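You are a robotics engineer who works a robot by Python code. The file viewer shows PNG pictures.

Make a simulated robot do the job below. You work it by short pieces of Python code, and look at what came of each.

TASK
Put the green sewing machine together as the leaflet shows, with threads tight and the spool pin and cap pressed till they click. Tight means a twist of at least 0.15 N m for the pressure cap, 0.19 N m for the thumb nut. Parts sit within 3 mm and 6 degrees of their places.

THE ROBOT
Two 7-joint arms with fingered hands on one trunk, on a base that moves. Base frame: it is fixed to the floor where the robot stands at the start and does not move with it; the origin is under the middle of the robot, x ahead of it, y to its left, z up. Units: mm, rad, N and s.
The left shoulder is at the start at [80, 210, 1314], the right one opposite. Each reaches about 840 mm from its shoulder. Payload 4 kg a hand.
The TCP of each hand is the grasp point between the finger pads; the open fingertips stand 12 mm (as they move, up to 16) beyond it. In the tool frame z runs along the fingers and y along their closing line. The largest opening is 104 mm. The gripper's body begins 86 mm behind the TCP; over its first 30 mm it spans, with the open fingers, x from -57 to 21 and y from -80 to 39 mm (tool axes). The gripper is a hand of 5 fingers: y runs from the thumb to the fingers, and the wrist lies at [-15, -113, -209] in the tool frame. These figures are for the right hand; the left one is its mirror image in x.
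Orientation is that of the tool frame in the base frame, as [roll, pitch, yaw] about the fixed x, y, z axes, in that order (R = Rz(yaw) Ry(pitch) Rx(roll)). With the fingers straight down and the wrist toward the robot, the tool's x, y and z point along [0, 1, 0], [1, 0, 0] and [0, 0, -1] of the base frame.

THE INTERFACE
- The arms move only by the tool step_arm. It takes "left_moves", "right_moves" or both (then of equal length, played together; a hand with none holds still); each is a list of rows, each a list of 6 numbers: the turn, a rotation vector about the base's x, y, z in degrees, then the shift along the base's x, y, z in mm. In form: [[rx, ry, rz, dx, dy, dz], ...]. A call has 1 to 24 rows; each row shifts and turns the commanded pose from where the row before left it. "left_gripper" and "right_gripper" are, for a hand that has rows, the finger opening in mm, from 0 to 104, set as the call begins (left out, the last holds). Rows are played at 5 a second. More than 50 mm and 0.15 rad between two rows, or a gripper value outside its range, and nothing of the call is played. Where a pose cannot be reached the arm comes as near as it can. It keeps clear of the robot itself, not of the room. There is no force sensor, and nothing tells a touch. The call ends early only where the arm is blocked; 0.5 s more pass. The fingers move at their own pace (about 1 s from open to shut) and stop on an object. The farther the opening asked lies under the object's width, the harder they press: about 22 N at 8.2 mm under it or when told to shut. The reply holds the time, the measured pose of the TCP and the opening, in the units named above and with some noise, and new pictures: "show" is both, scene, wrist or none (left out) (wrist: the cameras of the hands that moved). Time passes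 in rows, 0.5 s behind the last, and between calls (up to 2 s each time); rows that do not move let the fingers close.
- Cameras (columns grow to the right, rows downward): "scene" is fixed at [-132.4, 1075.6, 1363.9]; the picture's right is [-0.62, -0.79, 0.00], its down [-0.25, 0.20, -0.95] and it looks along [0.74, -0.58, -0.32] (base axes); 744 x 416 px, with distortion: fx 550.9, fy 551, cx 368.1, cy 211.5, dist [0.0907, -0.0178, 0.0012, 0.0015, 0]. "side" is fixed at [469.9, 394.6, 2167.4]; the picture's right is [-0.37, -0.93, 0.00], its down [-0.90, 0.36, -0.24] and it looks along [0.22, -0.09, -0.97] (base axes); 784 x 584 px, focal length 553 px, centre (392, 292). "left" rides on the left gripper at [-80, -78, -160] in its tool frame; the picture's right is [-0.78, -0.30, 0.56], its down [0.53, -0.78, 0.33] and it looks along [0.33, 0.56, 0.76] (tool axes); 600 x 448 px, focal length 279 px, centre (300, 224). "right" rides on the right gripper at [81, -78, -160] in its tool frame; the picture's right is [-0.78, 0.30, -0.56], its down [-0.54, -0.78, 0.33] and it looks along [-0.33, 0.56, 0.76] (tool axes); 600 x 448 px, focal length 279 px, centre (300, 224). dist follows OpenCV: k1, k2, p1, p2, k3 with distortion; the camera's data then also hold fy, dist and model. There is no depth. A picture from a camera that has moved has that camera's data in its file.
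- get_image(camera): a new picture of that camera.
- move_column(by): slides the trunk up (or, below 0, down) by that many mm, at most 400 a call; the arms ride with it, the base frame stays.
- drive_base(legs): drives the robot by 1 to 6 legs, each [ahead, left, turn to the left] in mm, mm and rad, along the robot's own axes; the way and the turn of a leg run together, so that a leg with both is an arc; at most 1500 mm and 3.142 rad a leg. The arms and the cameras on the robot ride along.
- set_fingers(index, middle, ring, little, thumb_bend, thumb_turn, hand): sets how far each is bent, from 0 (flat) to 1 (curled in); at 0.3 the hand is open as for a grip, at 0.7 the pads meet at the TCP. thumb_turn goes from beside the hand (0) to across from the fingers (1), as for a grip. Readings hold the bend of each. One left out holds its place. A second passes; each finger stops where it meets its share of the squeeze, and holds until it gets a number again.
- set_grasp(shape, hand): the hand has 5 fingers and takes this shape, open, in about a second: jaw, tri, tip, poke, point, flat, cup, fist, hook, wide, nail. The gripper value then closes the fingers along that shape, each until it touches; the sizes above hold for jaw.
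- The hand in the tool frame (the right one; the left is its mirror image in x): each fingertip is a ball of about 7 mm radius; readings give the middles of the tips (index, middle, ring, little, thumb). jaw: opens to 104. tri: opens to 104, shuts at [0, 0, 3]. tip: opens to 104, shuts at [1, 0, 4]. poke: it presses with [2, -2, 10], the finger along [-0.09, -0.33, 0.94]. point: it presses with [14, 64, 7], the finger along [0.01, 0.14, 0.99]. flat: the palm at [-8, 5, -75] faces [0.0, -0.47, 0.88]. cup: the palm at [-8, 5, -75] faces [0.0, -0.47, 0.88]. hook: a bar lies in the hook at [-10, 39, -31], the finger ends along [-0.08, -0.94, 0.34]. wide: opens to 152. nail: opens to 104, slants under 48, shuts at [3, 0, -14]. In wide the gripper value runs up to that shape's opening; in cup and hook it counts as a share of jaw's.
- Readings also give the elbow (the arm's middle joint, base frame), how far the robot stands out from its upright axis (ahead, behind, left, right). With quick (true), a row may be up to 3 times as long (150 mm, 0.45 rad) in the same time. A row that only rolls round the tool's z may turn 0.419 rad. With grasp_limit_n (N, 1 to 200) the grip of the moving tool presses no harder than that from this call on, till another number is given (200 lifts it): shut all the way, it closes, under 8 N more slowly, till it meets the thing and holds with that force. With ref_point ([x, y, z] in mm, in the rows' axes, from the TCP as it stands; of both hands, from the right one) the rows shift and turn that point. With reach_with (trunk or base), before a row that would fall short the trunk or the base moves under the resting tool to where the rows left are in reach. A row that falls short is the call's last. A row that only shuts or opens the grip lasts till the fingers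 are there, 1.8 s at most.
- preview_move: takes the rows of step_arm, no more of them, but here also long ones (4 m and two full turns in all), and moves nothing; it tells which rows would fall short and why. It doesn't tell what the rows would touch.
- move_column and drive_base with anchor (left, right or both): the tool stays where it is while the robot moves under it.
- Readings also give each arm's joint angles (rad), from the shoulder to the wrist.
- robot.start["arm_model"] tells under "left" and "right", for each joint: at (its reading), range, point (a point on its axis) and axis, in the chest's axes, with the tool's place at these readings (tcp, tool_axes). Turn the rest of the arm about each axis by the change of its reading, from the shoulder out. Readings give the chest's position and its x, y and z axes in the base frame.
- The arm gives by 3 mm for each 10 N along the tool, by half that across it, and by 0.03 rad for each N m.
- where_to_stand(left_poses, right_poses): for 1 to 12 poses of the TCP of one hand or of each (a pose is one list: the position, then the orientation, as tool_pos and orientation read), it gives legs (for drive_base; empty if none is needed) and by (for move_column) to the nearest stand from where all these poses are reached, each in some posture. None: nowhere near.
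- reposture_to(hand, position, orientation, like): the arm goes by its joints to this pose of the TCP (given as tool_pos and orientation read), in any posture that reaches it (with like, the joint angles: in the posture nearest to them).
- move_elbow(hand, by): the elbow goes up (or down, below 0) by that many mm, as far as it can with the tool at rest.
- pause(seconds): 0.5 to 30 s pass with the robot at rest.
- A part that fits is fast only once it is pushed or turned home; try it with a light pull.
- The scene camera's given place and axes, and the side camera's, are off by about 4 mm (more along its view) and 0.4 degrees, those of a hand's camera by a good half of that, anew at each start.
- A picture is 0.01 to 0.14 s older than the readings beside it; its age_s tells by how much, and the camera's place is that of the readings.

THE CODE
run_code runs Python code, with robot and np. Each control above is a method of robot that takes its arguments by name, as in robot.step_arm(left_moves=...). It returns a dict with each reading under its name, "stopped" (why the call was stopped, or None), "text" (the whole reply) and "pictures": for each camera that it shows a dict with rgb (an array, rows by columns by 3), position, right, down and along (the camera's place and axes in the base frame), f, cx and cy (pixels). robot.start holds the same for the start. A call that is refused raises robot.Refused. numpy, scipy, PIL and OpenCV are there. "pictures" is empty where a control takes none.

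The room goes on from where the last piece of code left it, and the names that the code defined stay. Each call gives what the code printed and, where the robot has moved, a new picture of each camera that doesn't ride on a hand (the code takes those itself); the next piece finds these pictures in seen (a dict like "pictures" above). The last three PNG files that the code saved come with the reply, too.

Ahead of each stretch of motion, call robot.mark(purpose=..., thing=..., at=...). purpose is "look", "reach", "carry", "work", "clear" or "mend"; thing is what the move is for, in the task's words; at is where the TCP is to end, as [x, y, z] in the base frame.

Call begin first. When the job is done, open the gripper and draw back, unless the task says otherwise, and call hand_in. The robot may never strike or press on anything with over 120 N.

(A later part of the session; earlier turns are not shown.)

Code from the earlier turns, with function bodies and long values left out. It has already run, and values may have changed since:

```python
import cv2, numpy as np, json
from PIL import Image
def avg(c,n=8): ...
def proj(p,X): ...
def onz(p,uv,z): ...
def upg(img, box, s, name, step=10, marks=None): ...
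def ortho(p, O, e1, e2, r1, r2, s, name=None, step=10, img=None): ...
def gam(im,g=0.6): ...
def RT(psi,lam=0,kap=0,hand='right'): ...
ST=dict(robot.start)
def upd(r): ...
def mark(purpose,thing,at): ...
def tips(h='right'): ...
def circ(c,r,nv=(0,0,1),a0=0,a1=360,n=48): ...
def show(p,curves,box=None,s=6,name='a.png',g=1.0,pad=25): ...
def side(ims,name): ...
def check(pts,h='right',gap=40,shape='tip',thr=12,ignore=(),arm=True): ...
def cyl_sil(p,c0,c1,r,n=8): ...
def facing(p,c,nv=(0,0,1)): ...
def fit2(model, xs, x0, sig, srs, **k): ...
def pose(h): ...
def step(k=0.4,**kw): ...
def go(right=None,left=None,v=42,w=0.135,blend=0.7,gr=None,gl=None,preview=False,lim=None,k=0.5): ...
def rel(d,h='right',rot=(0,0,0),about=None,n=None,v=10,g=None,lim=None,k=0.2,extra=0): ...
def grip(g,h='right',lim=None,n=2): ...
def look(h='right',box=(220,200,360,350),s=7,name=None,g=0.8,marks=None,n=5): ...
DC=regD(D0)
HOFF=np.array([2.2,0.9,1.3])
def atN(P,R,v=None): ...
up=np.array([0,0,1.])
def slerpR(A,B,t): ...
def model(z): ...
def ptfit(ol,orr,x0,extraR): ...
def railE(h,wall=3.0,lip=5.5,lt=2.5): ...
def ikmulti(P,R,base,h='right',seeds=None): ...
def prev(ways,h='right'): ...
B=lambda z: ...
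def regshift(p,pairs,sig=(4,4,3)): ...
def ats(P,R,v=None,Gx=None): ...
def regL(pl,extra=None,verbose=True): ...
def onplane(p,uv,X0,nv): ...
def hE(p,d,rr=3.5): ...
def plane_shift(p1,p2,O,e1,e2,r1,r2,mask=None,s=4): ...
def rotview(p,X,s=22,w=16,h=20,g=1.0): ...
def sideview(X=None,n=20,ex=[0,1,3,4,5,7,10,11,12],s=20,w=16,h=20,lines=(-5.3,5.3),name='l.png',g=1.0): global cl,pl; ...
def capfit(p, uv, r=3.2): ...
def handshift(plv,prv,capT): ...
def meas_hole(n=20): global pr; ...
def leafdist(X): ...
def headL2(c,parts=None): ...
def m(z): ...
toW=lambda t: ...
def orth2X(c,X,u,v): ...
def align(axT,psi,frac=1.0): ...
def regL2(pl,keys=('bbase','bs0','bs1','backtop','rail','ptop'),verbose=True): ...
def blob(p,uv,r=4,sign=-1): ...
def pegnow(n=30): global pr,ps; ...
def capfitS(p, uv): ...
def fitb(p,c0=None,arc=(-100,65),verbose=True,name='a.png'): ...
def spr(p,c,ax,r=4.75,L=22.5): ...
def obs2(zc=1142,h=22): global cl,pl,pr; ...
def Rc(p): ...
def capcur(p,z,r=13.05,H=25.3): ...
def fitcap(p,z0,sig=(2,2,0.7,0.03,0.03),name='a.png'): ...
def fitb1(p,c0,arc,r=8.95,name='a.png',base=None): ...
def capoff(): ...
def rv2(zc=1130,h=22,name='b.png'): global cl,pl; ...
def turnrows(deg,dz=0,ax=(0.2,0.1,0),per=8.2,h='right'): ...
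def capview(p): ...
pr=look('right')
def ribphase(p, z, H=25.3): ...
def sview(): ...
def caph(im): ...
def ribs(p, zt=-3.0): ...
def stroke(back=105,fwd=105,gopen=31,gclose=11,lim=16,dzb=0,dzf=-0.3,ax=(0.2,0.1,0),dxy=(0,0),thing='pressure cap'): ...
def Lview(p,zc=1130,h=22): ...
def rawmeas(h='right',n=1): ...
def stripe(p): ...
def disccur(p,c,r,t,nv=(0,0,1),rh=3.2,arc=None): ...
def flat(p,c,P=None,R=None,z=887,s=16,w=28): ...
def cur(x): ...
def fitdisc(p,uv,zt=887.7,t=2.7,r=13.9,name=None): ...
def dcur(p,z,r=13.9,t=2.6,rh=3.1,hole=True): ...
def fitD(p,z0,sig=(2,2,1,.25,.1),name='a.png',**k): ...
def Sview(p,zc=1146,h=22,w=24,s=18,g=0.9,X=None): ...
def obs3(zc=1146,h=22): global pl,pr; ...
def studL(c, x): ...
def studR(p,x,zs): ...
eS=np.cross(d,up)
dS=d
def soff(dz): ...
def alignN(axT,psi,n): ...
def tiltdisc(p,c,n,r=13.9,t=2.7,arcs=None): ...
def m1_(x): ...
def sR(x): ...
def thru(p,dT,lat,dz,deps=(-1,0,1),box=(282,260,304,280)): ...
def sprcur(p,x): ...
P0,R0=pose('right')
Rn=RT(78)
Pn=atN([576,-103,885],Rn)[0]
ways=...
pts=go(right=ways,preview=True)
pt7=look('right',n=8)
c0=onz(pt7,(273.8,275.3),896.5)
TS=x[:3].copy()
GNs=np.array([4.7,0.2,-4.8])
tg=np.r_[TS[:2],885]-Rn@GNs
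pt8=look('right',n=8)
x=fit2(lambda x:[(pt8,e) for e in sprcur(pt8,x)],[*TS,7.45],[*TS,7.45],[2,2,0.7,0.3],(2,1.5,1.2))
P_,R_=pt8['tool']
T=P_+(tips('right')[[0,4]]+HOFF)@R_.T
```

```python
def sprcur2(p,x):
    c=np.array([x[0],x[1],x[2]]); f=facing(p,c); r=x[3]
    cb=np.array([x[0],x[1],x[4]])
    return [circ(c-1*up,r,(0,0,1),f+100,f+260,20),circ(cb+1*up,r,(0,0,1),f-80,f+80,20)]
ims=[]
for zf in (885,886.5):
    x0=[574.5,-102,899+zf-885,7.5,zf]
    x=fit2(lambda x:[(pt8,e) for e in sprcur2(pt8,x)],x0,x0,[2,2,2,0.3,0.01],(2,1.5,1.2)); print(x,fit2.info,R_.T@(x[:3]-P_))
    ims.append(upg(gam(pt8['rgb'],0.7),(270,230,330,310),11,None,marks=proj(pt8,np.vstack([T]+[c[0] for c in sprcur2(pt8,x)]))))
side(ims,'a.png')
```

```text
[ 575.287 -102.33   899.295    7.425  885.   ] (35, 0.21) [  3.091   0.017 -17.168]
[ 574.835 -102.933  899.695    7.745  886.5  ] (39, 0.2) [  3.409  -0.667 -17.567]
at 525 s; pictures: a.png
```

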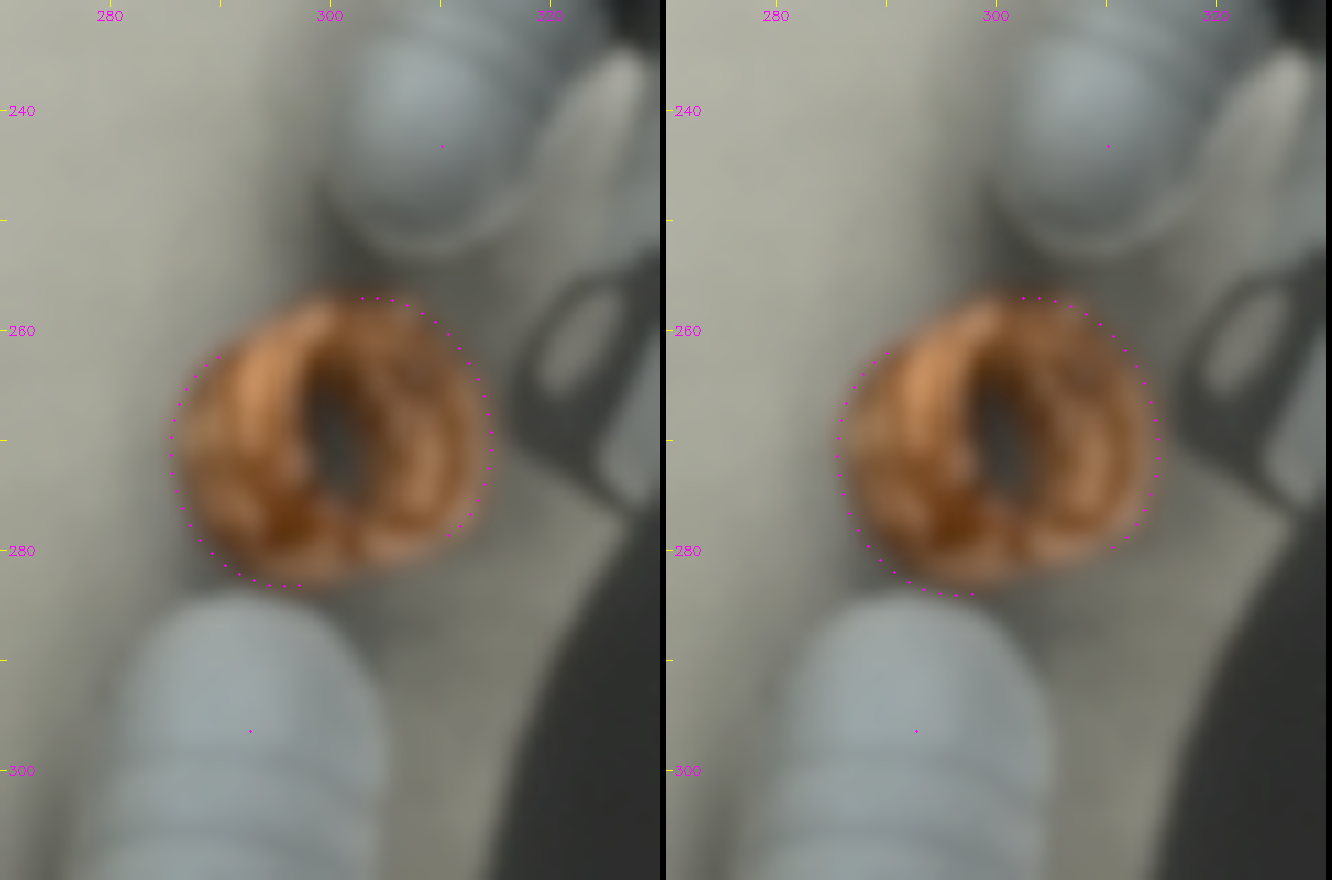

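```python
rel([1.2,-0.3,-1.8],n=1,k=0)
r=grip(6,lim=4,n=4)
print(tips('right')[[0,4]])
pt9=look('right',n=8)
P_,R_=pt9['tool']; T=P_+(tips('right')[[0,4]]+HOFF)@R_.T
upg(gam(pt9['rgb'],0.7),(270,230,330,310),11,'a.png',marks=proj(pt9,T))
```

```text
est [ 579.5 -103.3  880.3] dev [0.5 0.2 0.4] [ 0.11 -0.06  0.3 ] gap 26.9
gap 13.3 tips [3.4, 13.0, -13.2] [1.8, -13.4, -16.0] dev [0.6 0.2 0.4]
[[  3.4  13.  -13.2]
 [  1.8 -13.4 -16. ]]
at 527 s; pictures: scene, side, a.png
```

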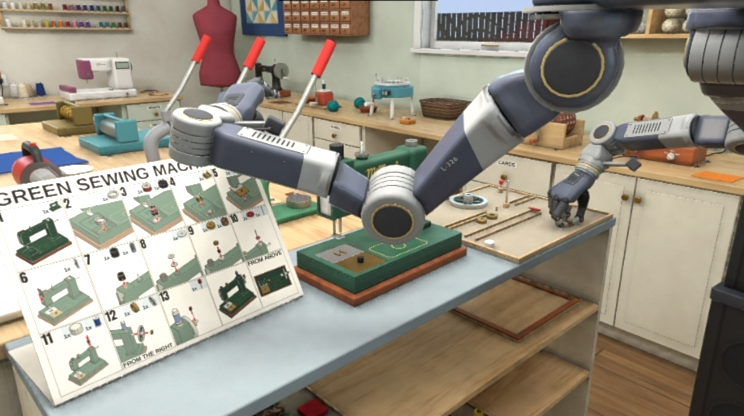

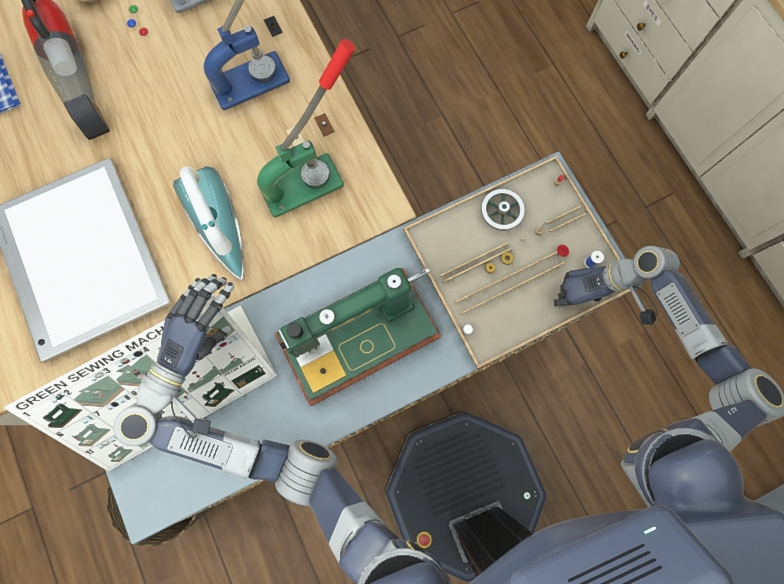

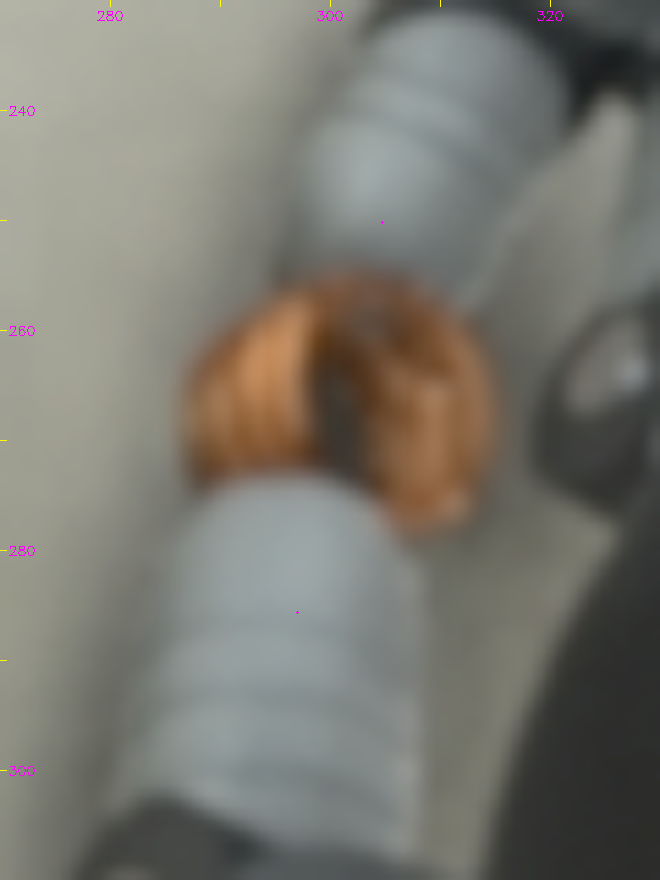

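```python
mark('carry','copper tension spring',[702,438,1135])
rel([0,0,14],n=3,k=0.1)
print(tips('right')[[0,4]])
pt10=look('right',n=8)
side([upg(gam(p['rgb'],0.7),(275,240,330,300),12,None) for p in (pt9,pt10)],'a.png')
```

```text
est [ 579.6 -103.1  894.3] dev [1.1 1.4 0.2] [-0.02 -0.07  0.23] gap 12.8
[[  3.4  13.  -13.2]
 [  3.2 -13.4 -15.8]]
at 528 s; pictures: scene, side, a.png
```

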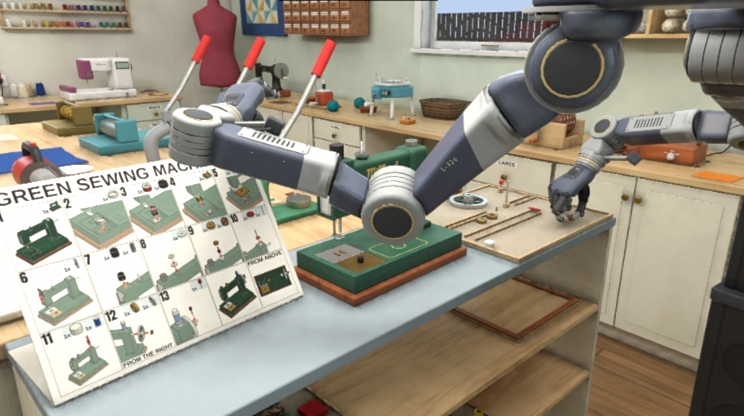

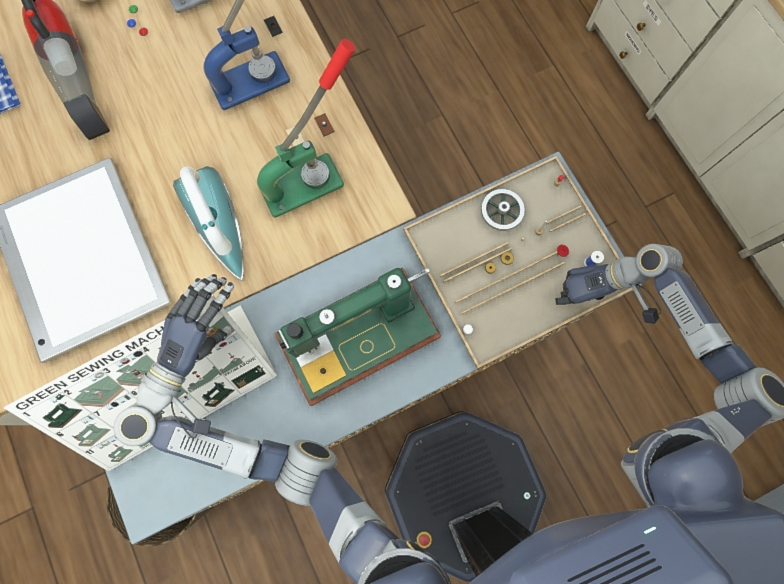

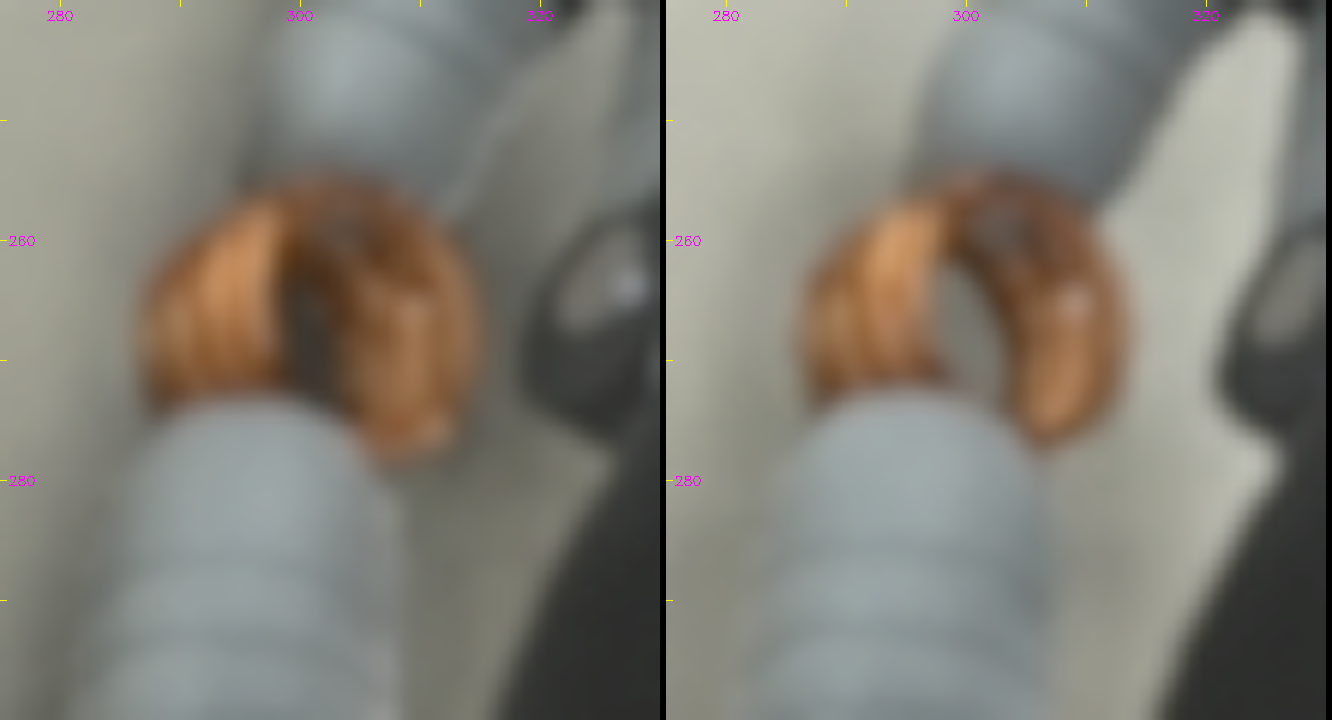

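```python
upd(robot.pause(seconds=3))
print(tips('right')[[0,4]],ST['right_finger_gap'])
pt11=look('right',n=8)
side([upg(gam(p['rgb'],0.7),(275,240,330,300),12,None) for p in (pt10,pt11)],'a.png')
```

```text
[[  3.4  13.  -13.2]
 [  2.5 -14.2 -14.8]] 12.2
at 531 s; pictures: scene, side, a.png
```

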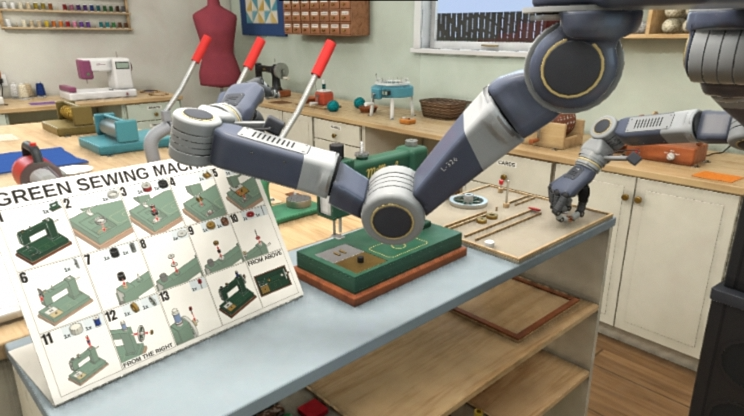

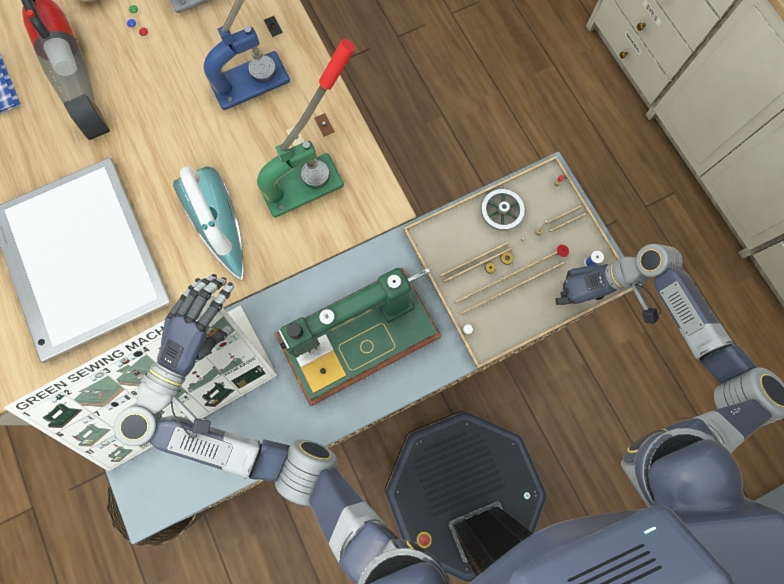

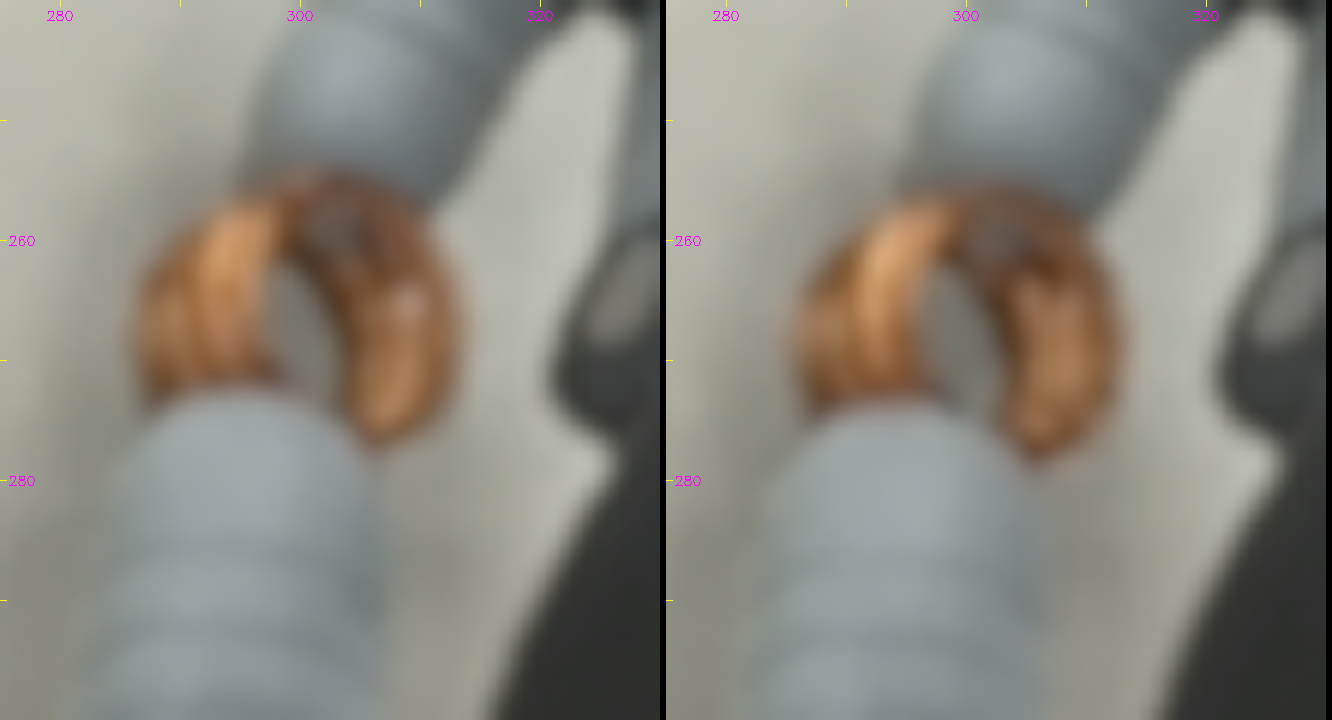

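```python
def sprh(p,z,r=7.45,H=12.0):
    P_,R_=p['tool']; ax=R_@np.array([z[3],z[4],-1.]); ax/=np.linalg.norm(ax); cb=P_+R_@z[:3]; f=facing(p,cb,ax)
    return [circ(cb+H*ax,r,ax,f+100,f+260,20),circ(cb,r,ax,f-85,f+15,14)]
z0=np.array([5,-0.5,-5.5,0.08,0])
zS=fit2(lambda z:[(pt11,e) for e in sprh(pt11,z)],z0,z0,[2,2,0.7,0.15,0.15],(2,1.5,1.2)); print(zS,fit2.info)
show(pt11,sprh(pt11,zS),box=(275,240,330,300),s=12,name='c.png',g=0.7)
Rp=alignN(np.array([0.12,0,-1]),21,up)
Gsp=np.array([2.8,-1.2,-4.5])
P0,R0=pose('right')
Pend=np.array([703.3,438.3,1148+5])-Rp@Gsp
ways=[(P0+[10,25,125],slerpR(R0,Rp,0.15),38),(np.array([635,170,1185.]),slerpR(R0,Rp,0.6),44),(Pend+[-6,-30,24],Rp,38),(Pend,Rp,12)]
pts=go(right=ways,preview=True)
if len(pts['right'])<=24:
    go(right=ways,k=0.3)
    print(tips('right')[[0,4]])
    obs3(1150,22)
    upg(gam(pr['rgb'],0.7),(265,235,335,305),11,'a.png')
```

```text
[ 4.065  1.202 -5.738  0.15  -0.162] (34, 0.18)
22 every row is in reach
right 
right n 22 at [ 704.7  437.5 1146.7] err [-0.5  0.8 -1.5] [-0.06  0.02  0.16] gap 11.7 q [-0.13  1.7  -1.62  1.19  1.22 -1.13  1.1 ] elb [ 551.   59. 1356.]
[[  3.4  13.  -13.2]
 [  3.3 -12.5 -14.6]]
at 536 s; pictures: scene, side, c.png, b.png, a.png
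```

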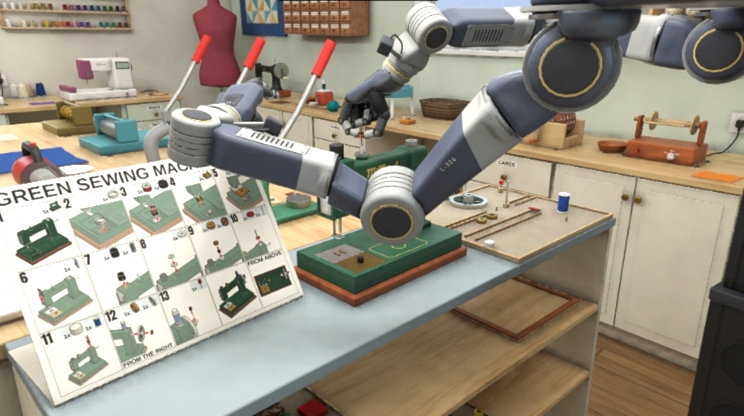

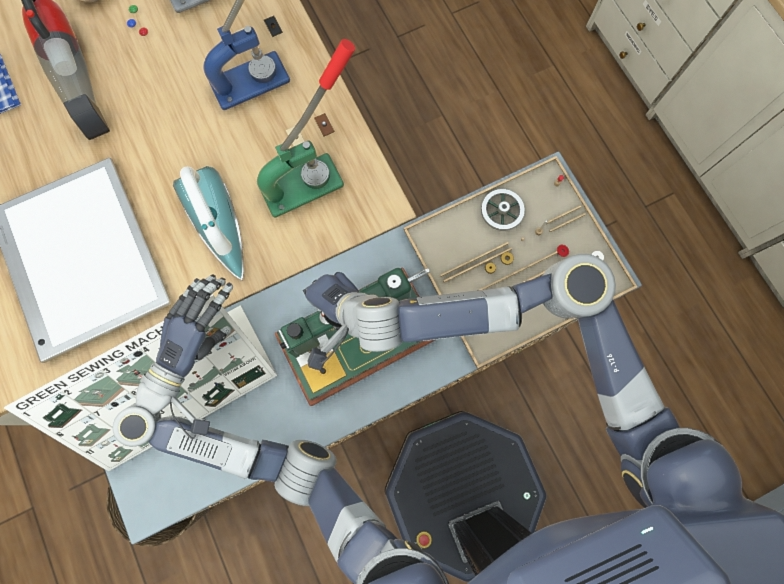

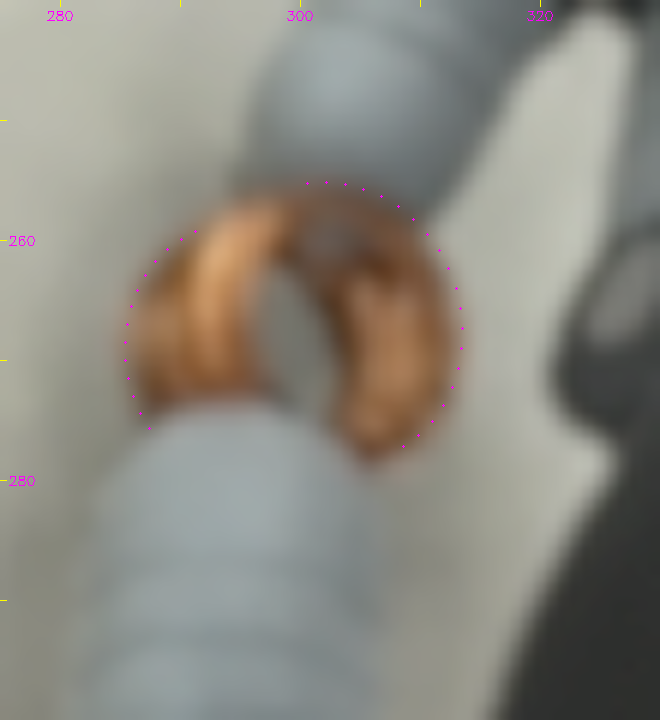

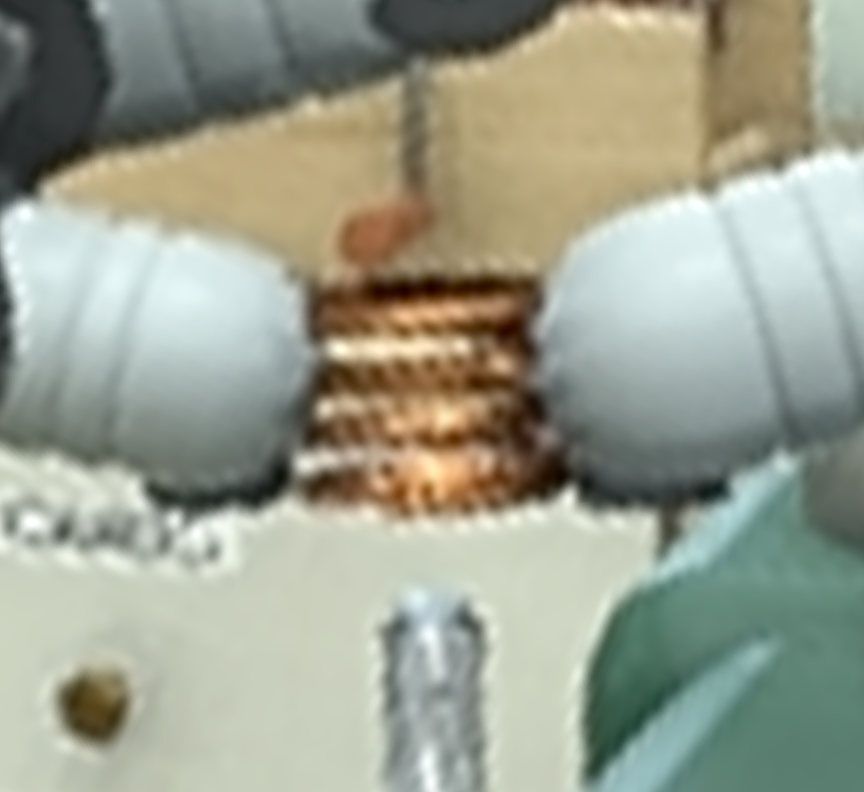

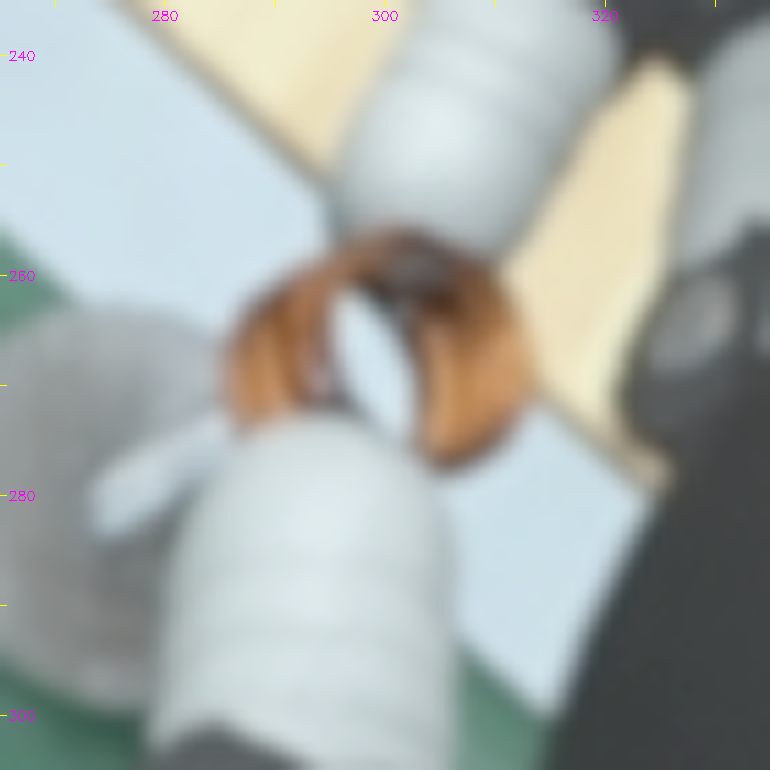

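```python
P_,R_=pr['tool']
zS=fit2(lambda z:[(pr,e) for e in sprh(pr,z,r=7.3,H=11)],[4.5,0,-5.7,0.03,-0.05],[4.5,0,-5.7,0.03,-0.05],[2,2,0.5,0.15,0.05],(2,1.5,1.2)); print(zS,fit2.info)
cb=P_+R_@zS[:3]; print('spring bottom ring',cb)
zt=cb[2]-1-5.0   # stud top from the side view
def studcur(p,x):
    c=np.array([x[0],x[1],x[2]]); f=facing(p,c)
    return cyl_sil(p,c-22*up,c-11*up,2.8)+[circ(c-25.2*up,13.9,(0,0,1),f+130,f+250,14)]
x0=[cb[0],cb[1],zt]
xs=fit2(lambda x:[(pr,e) for e in studcur(pr,x)],x0,x0,[3,3,0.5],(3,2,1.2)); print(xs,fit2.info, 'spring-stud lat,dep',(cb-xs)@eS,(cb-xs)@dS)
show(pr,sprh(pr,zS,r=7.3,H=11)+studcur(pr,xs)+[circ(xs,2.2,n=12),circ(xs-23.6*up,2.8,n=12)],box=(255,245,325,305),s=14,name='a.png',g=1.0)
```

```text
[ 4.357  0.028 -5.86   0.055 -0.021] (33, 0.09)
spring bottom ring [ 703.794  440.286 1154.078]
[ 705.271  440.156 1147.997] (23, 0.3) spring-stud lat,dep 1.2972526619847748 -0.7195632545097205
at 536 s; pictures: a.png
```

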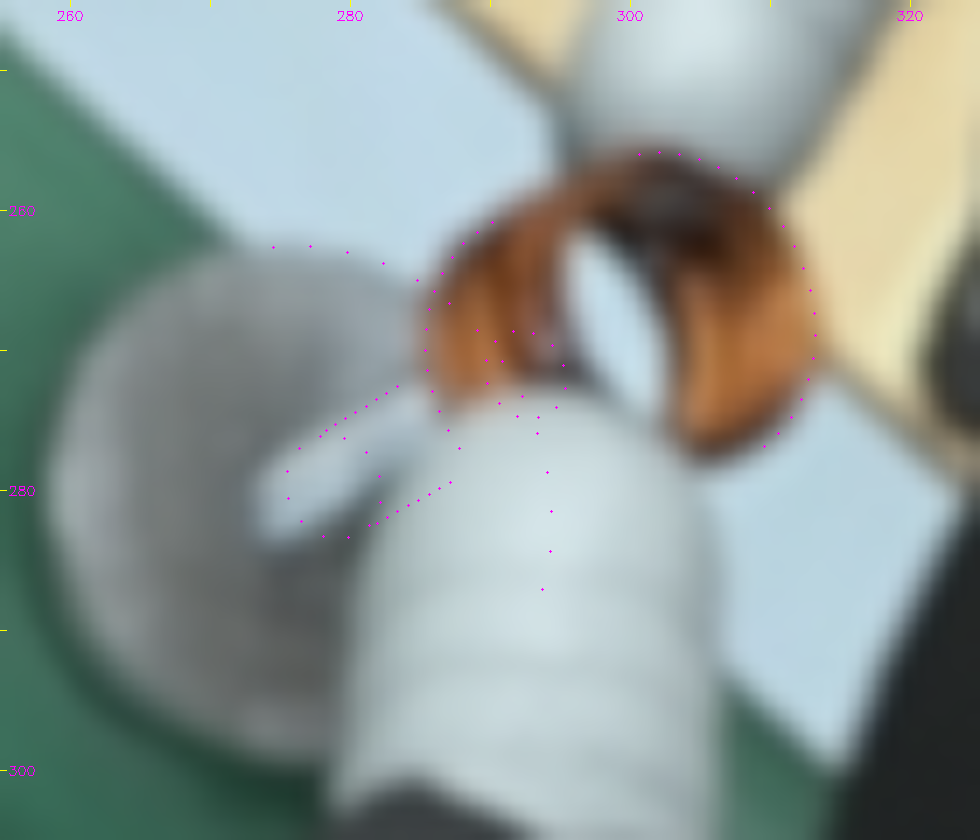

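```python
def studcur(p,x):
    c=np.array([x[0],x[1],x[2]]); f=facing(p,c)
    return [circ(c-25.0*up,13.9,(0,0,1),f+180,f+265,14),circ(c-28.5*up,13.9,(0,0,1),f-80,f+30,14)]
x0=[704.5,441.5,zt]
xs=fit2(lambda x:[(pr,e) for e in studcur(pr,x)],x0,x0,[3,3,0.5],(3,2,1.2)); print(xs,fit2.info, 'spring-stud lat,dep',(cb-xs)@eS,(cb-xs)@dS,eS,dS)
show(pr,studcur(pr,xs)+[circ(xs,2.2,n=12),circ(xs-23.6*up,2.8,n=12)]+cyl_sil(pr,xs-23*up,xs-1*up,2.8),box=(255,245,325,305),s=14,name='a.png',g=1.0)
```

```text
[ 705.081  440.586 1147.961] (24, 0.25) spring-stud lat,dep 1.2983565028505473 -0.24889367180056735 [-0.914 -0.406  0.   ] [ 0.406 -0.914  0.   ]
at 536 s; pictures: a.png
```

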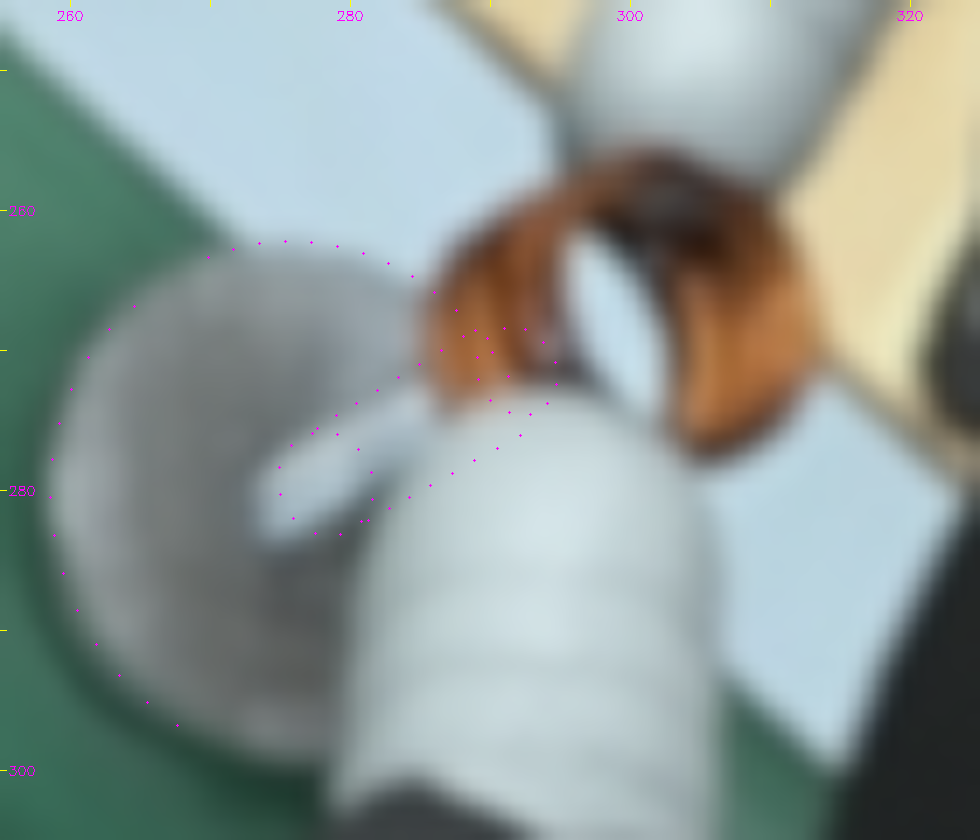

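```python
rel(-0.4*dS-11*up,n=3,k=0.1)
obs3(1140,22)
upg(gam(pr['rgb'],0.7),(265,235,335,305),11,'a.png')
```

```text
est [ 704.9  437.3 1136.7] dev [-0.2  0.5 -0.1] [-0.03  0.01  0.14] gap 11.7
at 537 s; pictures: scene, side, b.png, a.png
```

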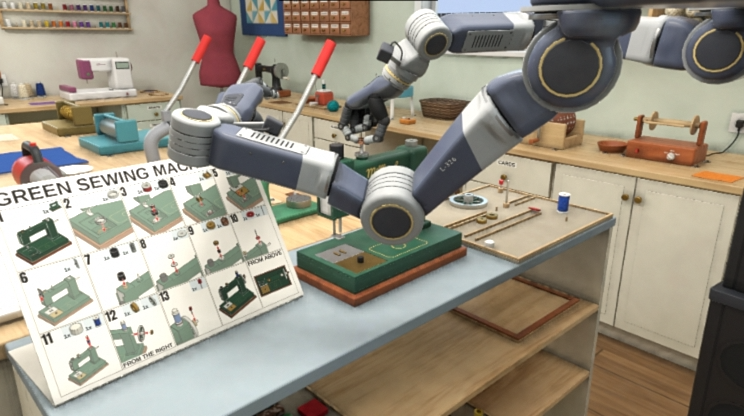

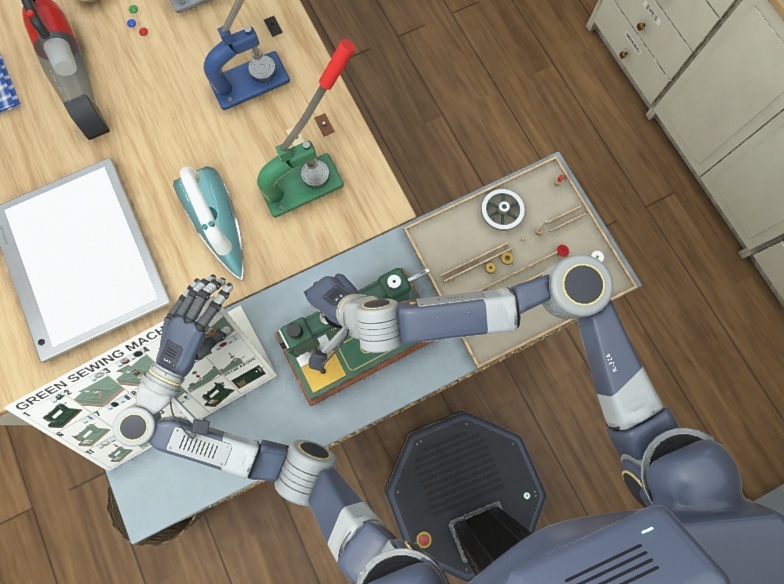

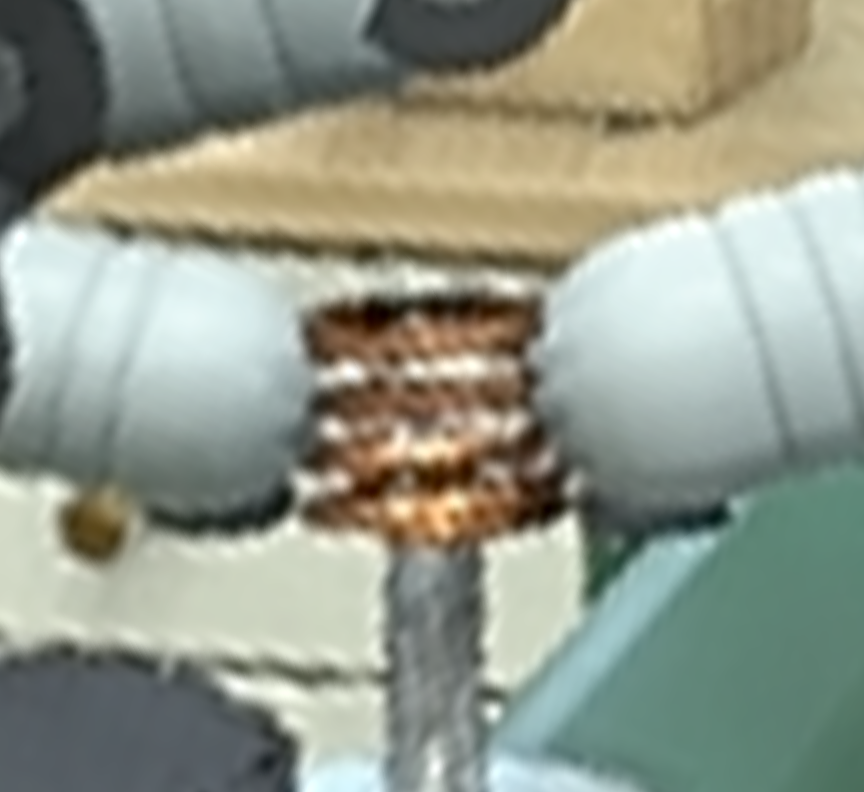

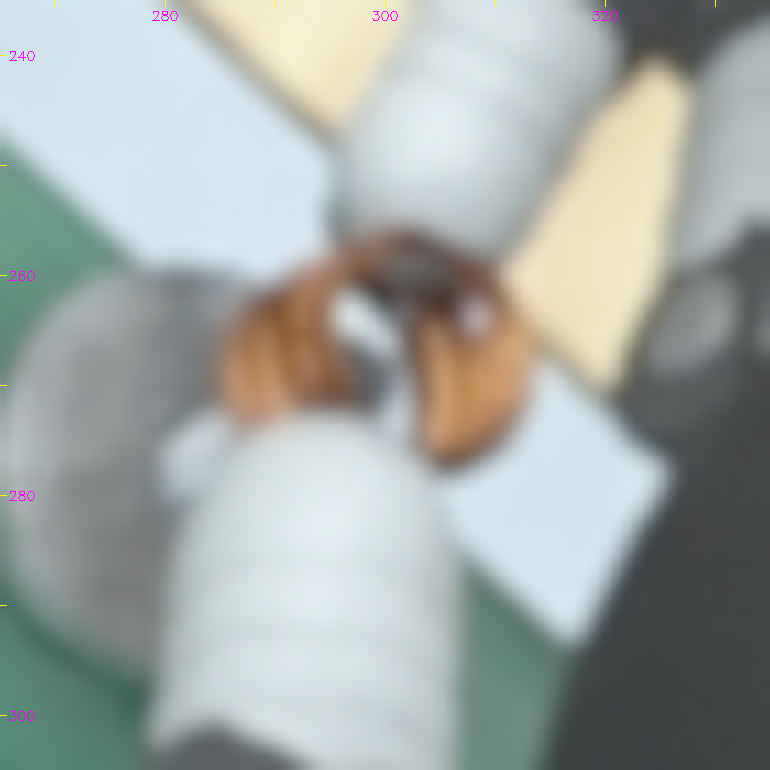

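```python
rel(0.3*eS-17*up,n=3,k=0.1)
obs3(1128,22)
upg(gam(pr['rgb'],0.7),(265,235,335,305),11,'a.png')
```

```text
est [ 704.6  437.3 1119.7] dev [ 0.2  1.  -0.3] [-0.05  0.12  0.23] gap 11.7
at 538 s; pictures: scene, side, b.png, a.png
```

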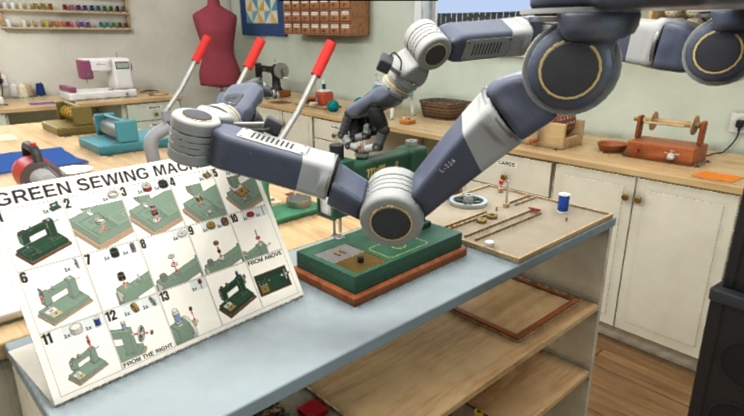

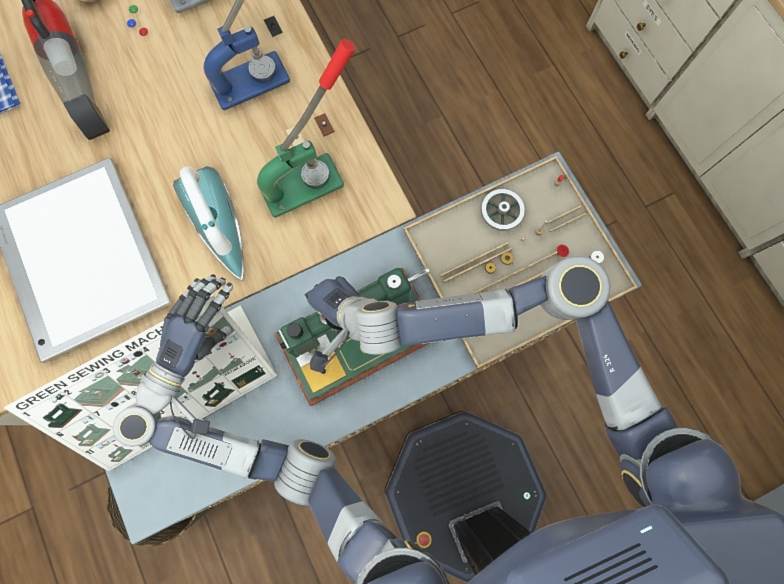

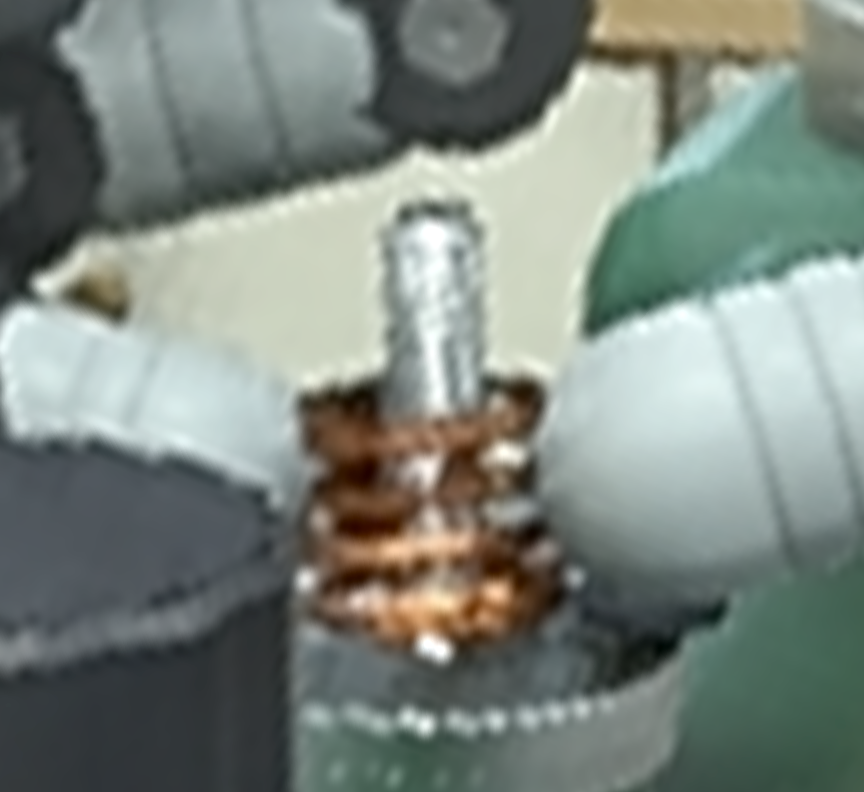

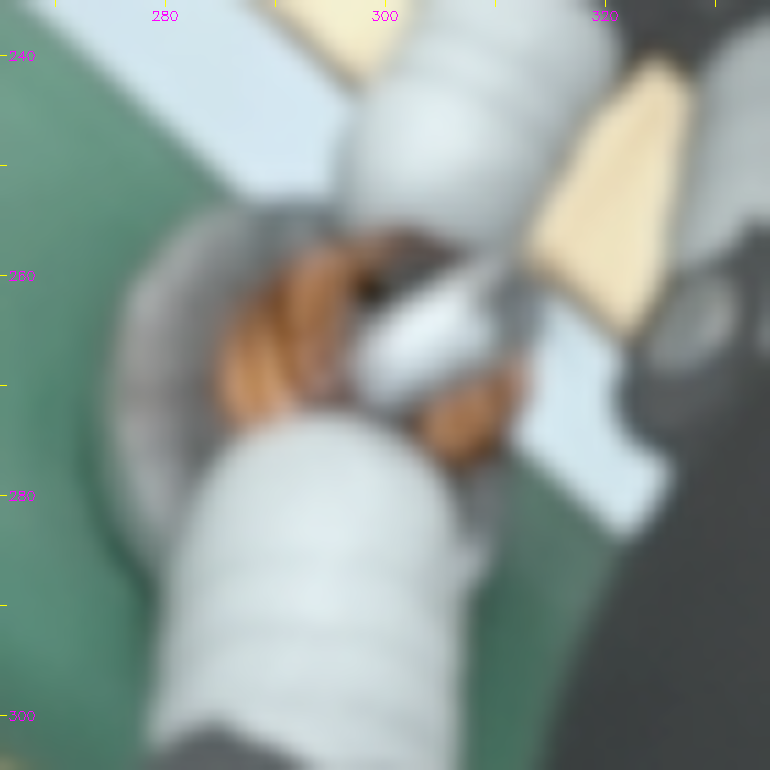

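```python
mark('clear','copper tension spring',pose('right')[0]+32*up)
r=step(k=0.1,right_moves=[[0.]*6,[0,0,0,0,0,3.],[0,0,0,0,0,13.],[0,0,0,0,0,16.]],right_gripper=35,grasp_limit_n=200)
print(tips('right')[[0,1,4]],ST['right_finger_gap'])
pl=avg('left',10); pr=look('right',n=6)
Image.fromarray(Sview(pl,1150,h=36,w=78,s=10)).save('b.png')
po=avg('side',12); d=dict(DC); d['rgb']=po['rgb']
ortho(d,np.array([0,0,889.]),np.array([0,-1.,0]),np.array([1.,0,0]),(-150,110),(640,820),5,'a.png',img=gam(po['rgb'],0.9))
```

```text
[[  1.9  25.  -14.5]
 [ -8.7  -2.3 -47.5]
 [  2.1 -25.2 -14.2]] 35.1
at 540 s; pictures: scene, side, b.png, a.png
```

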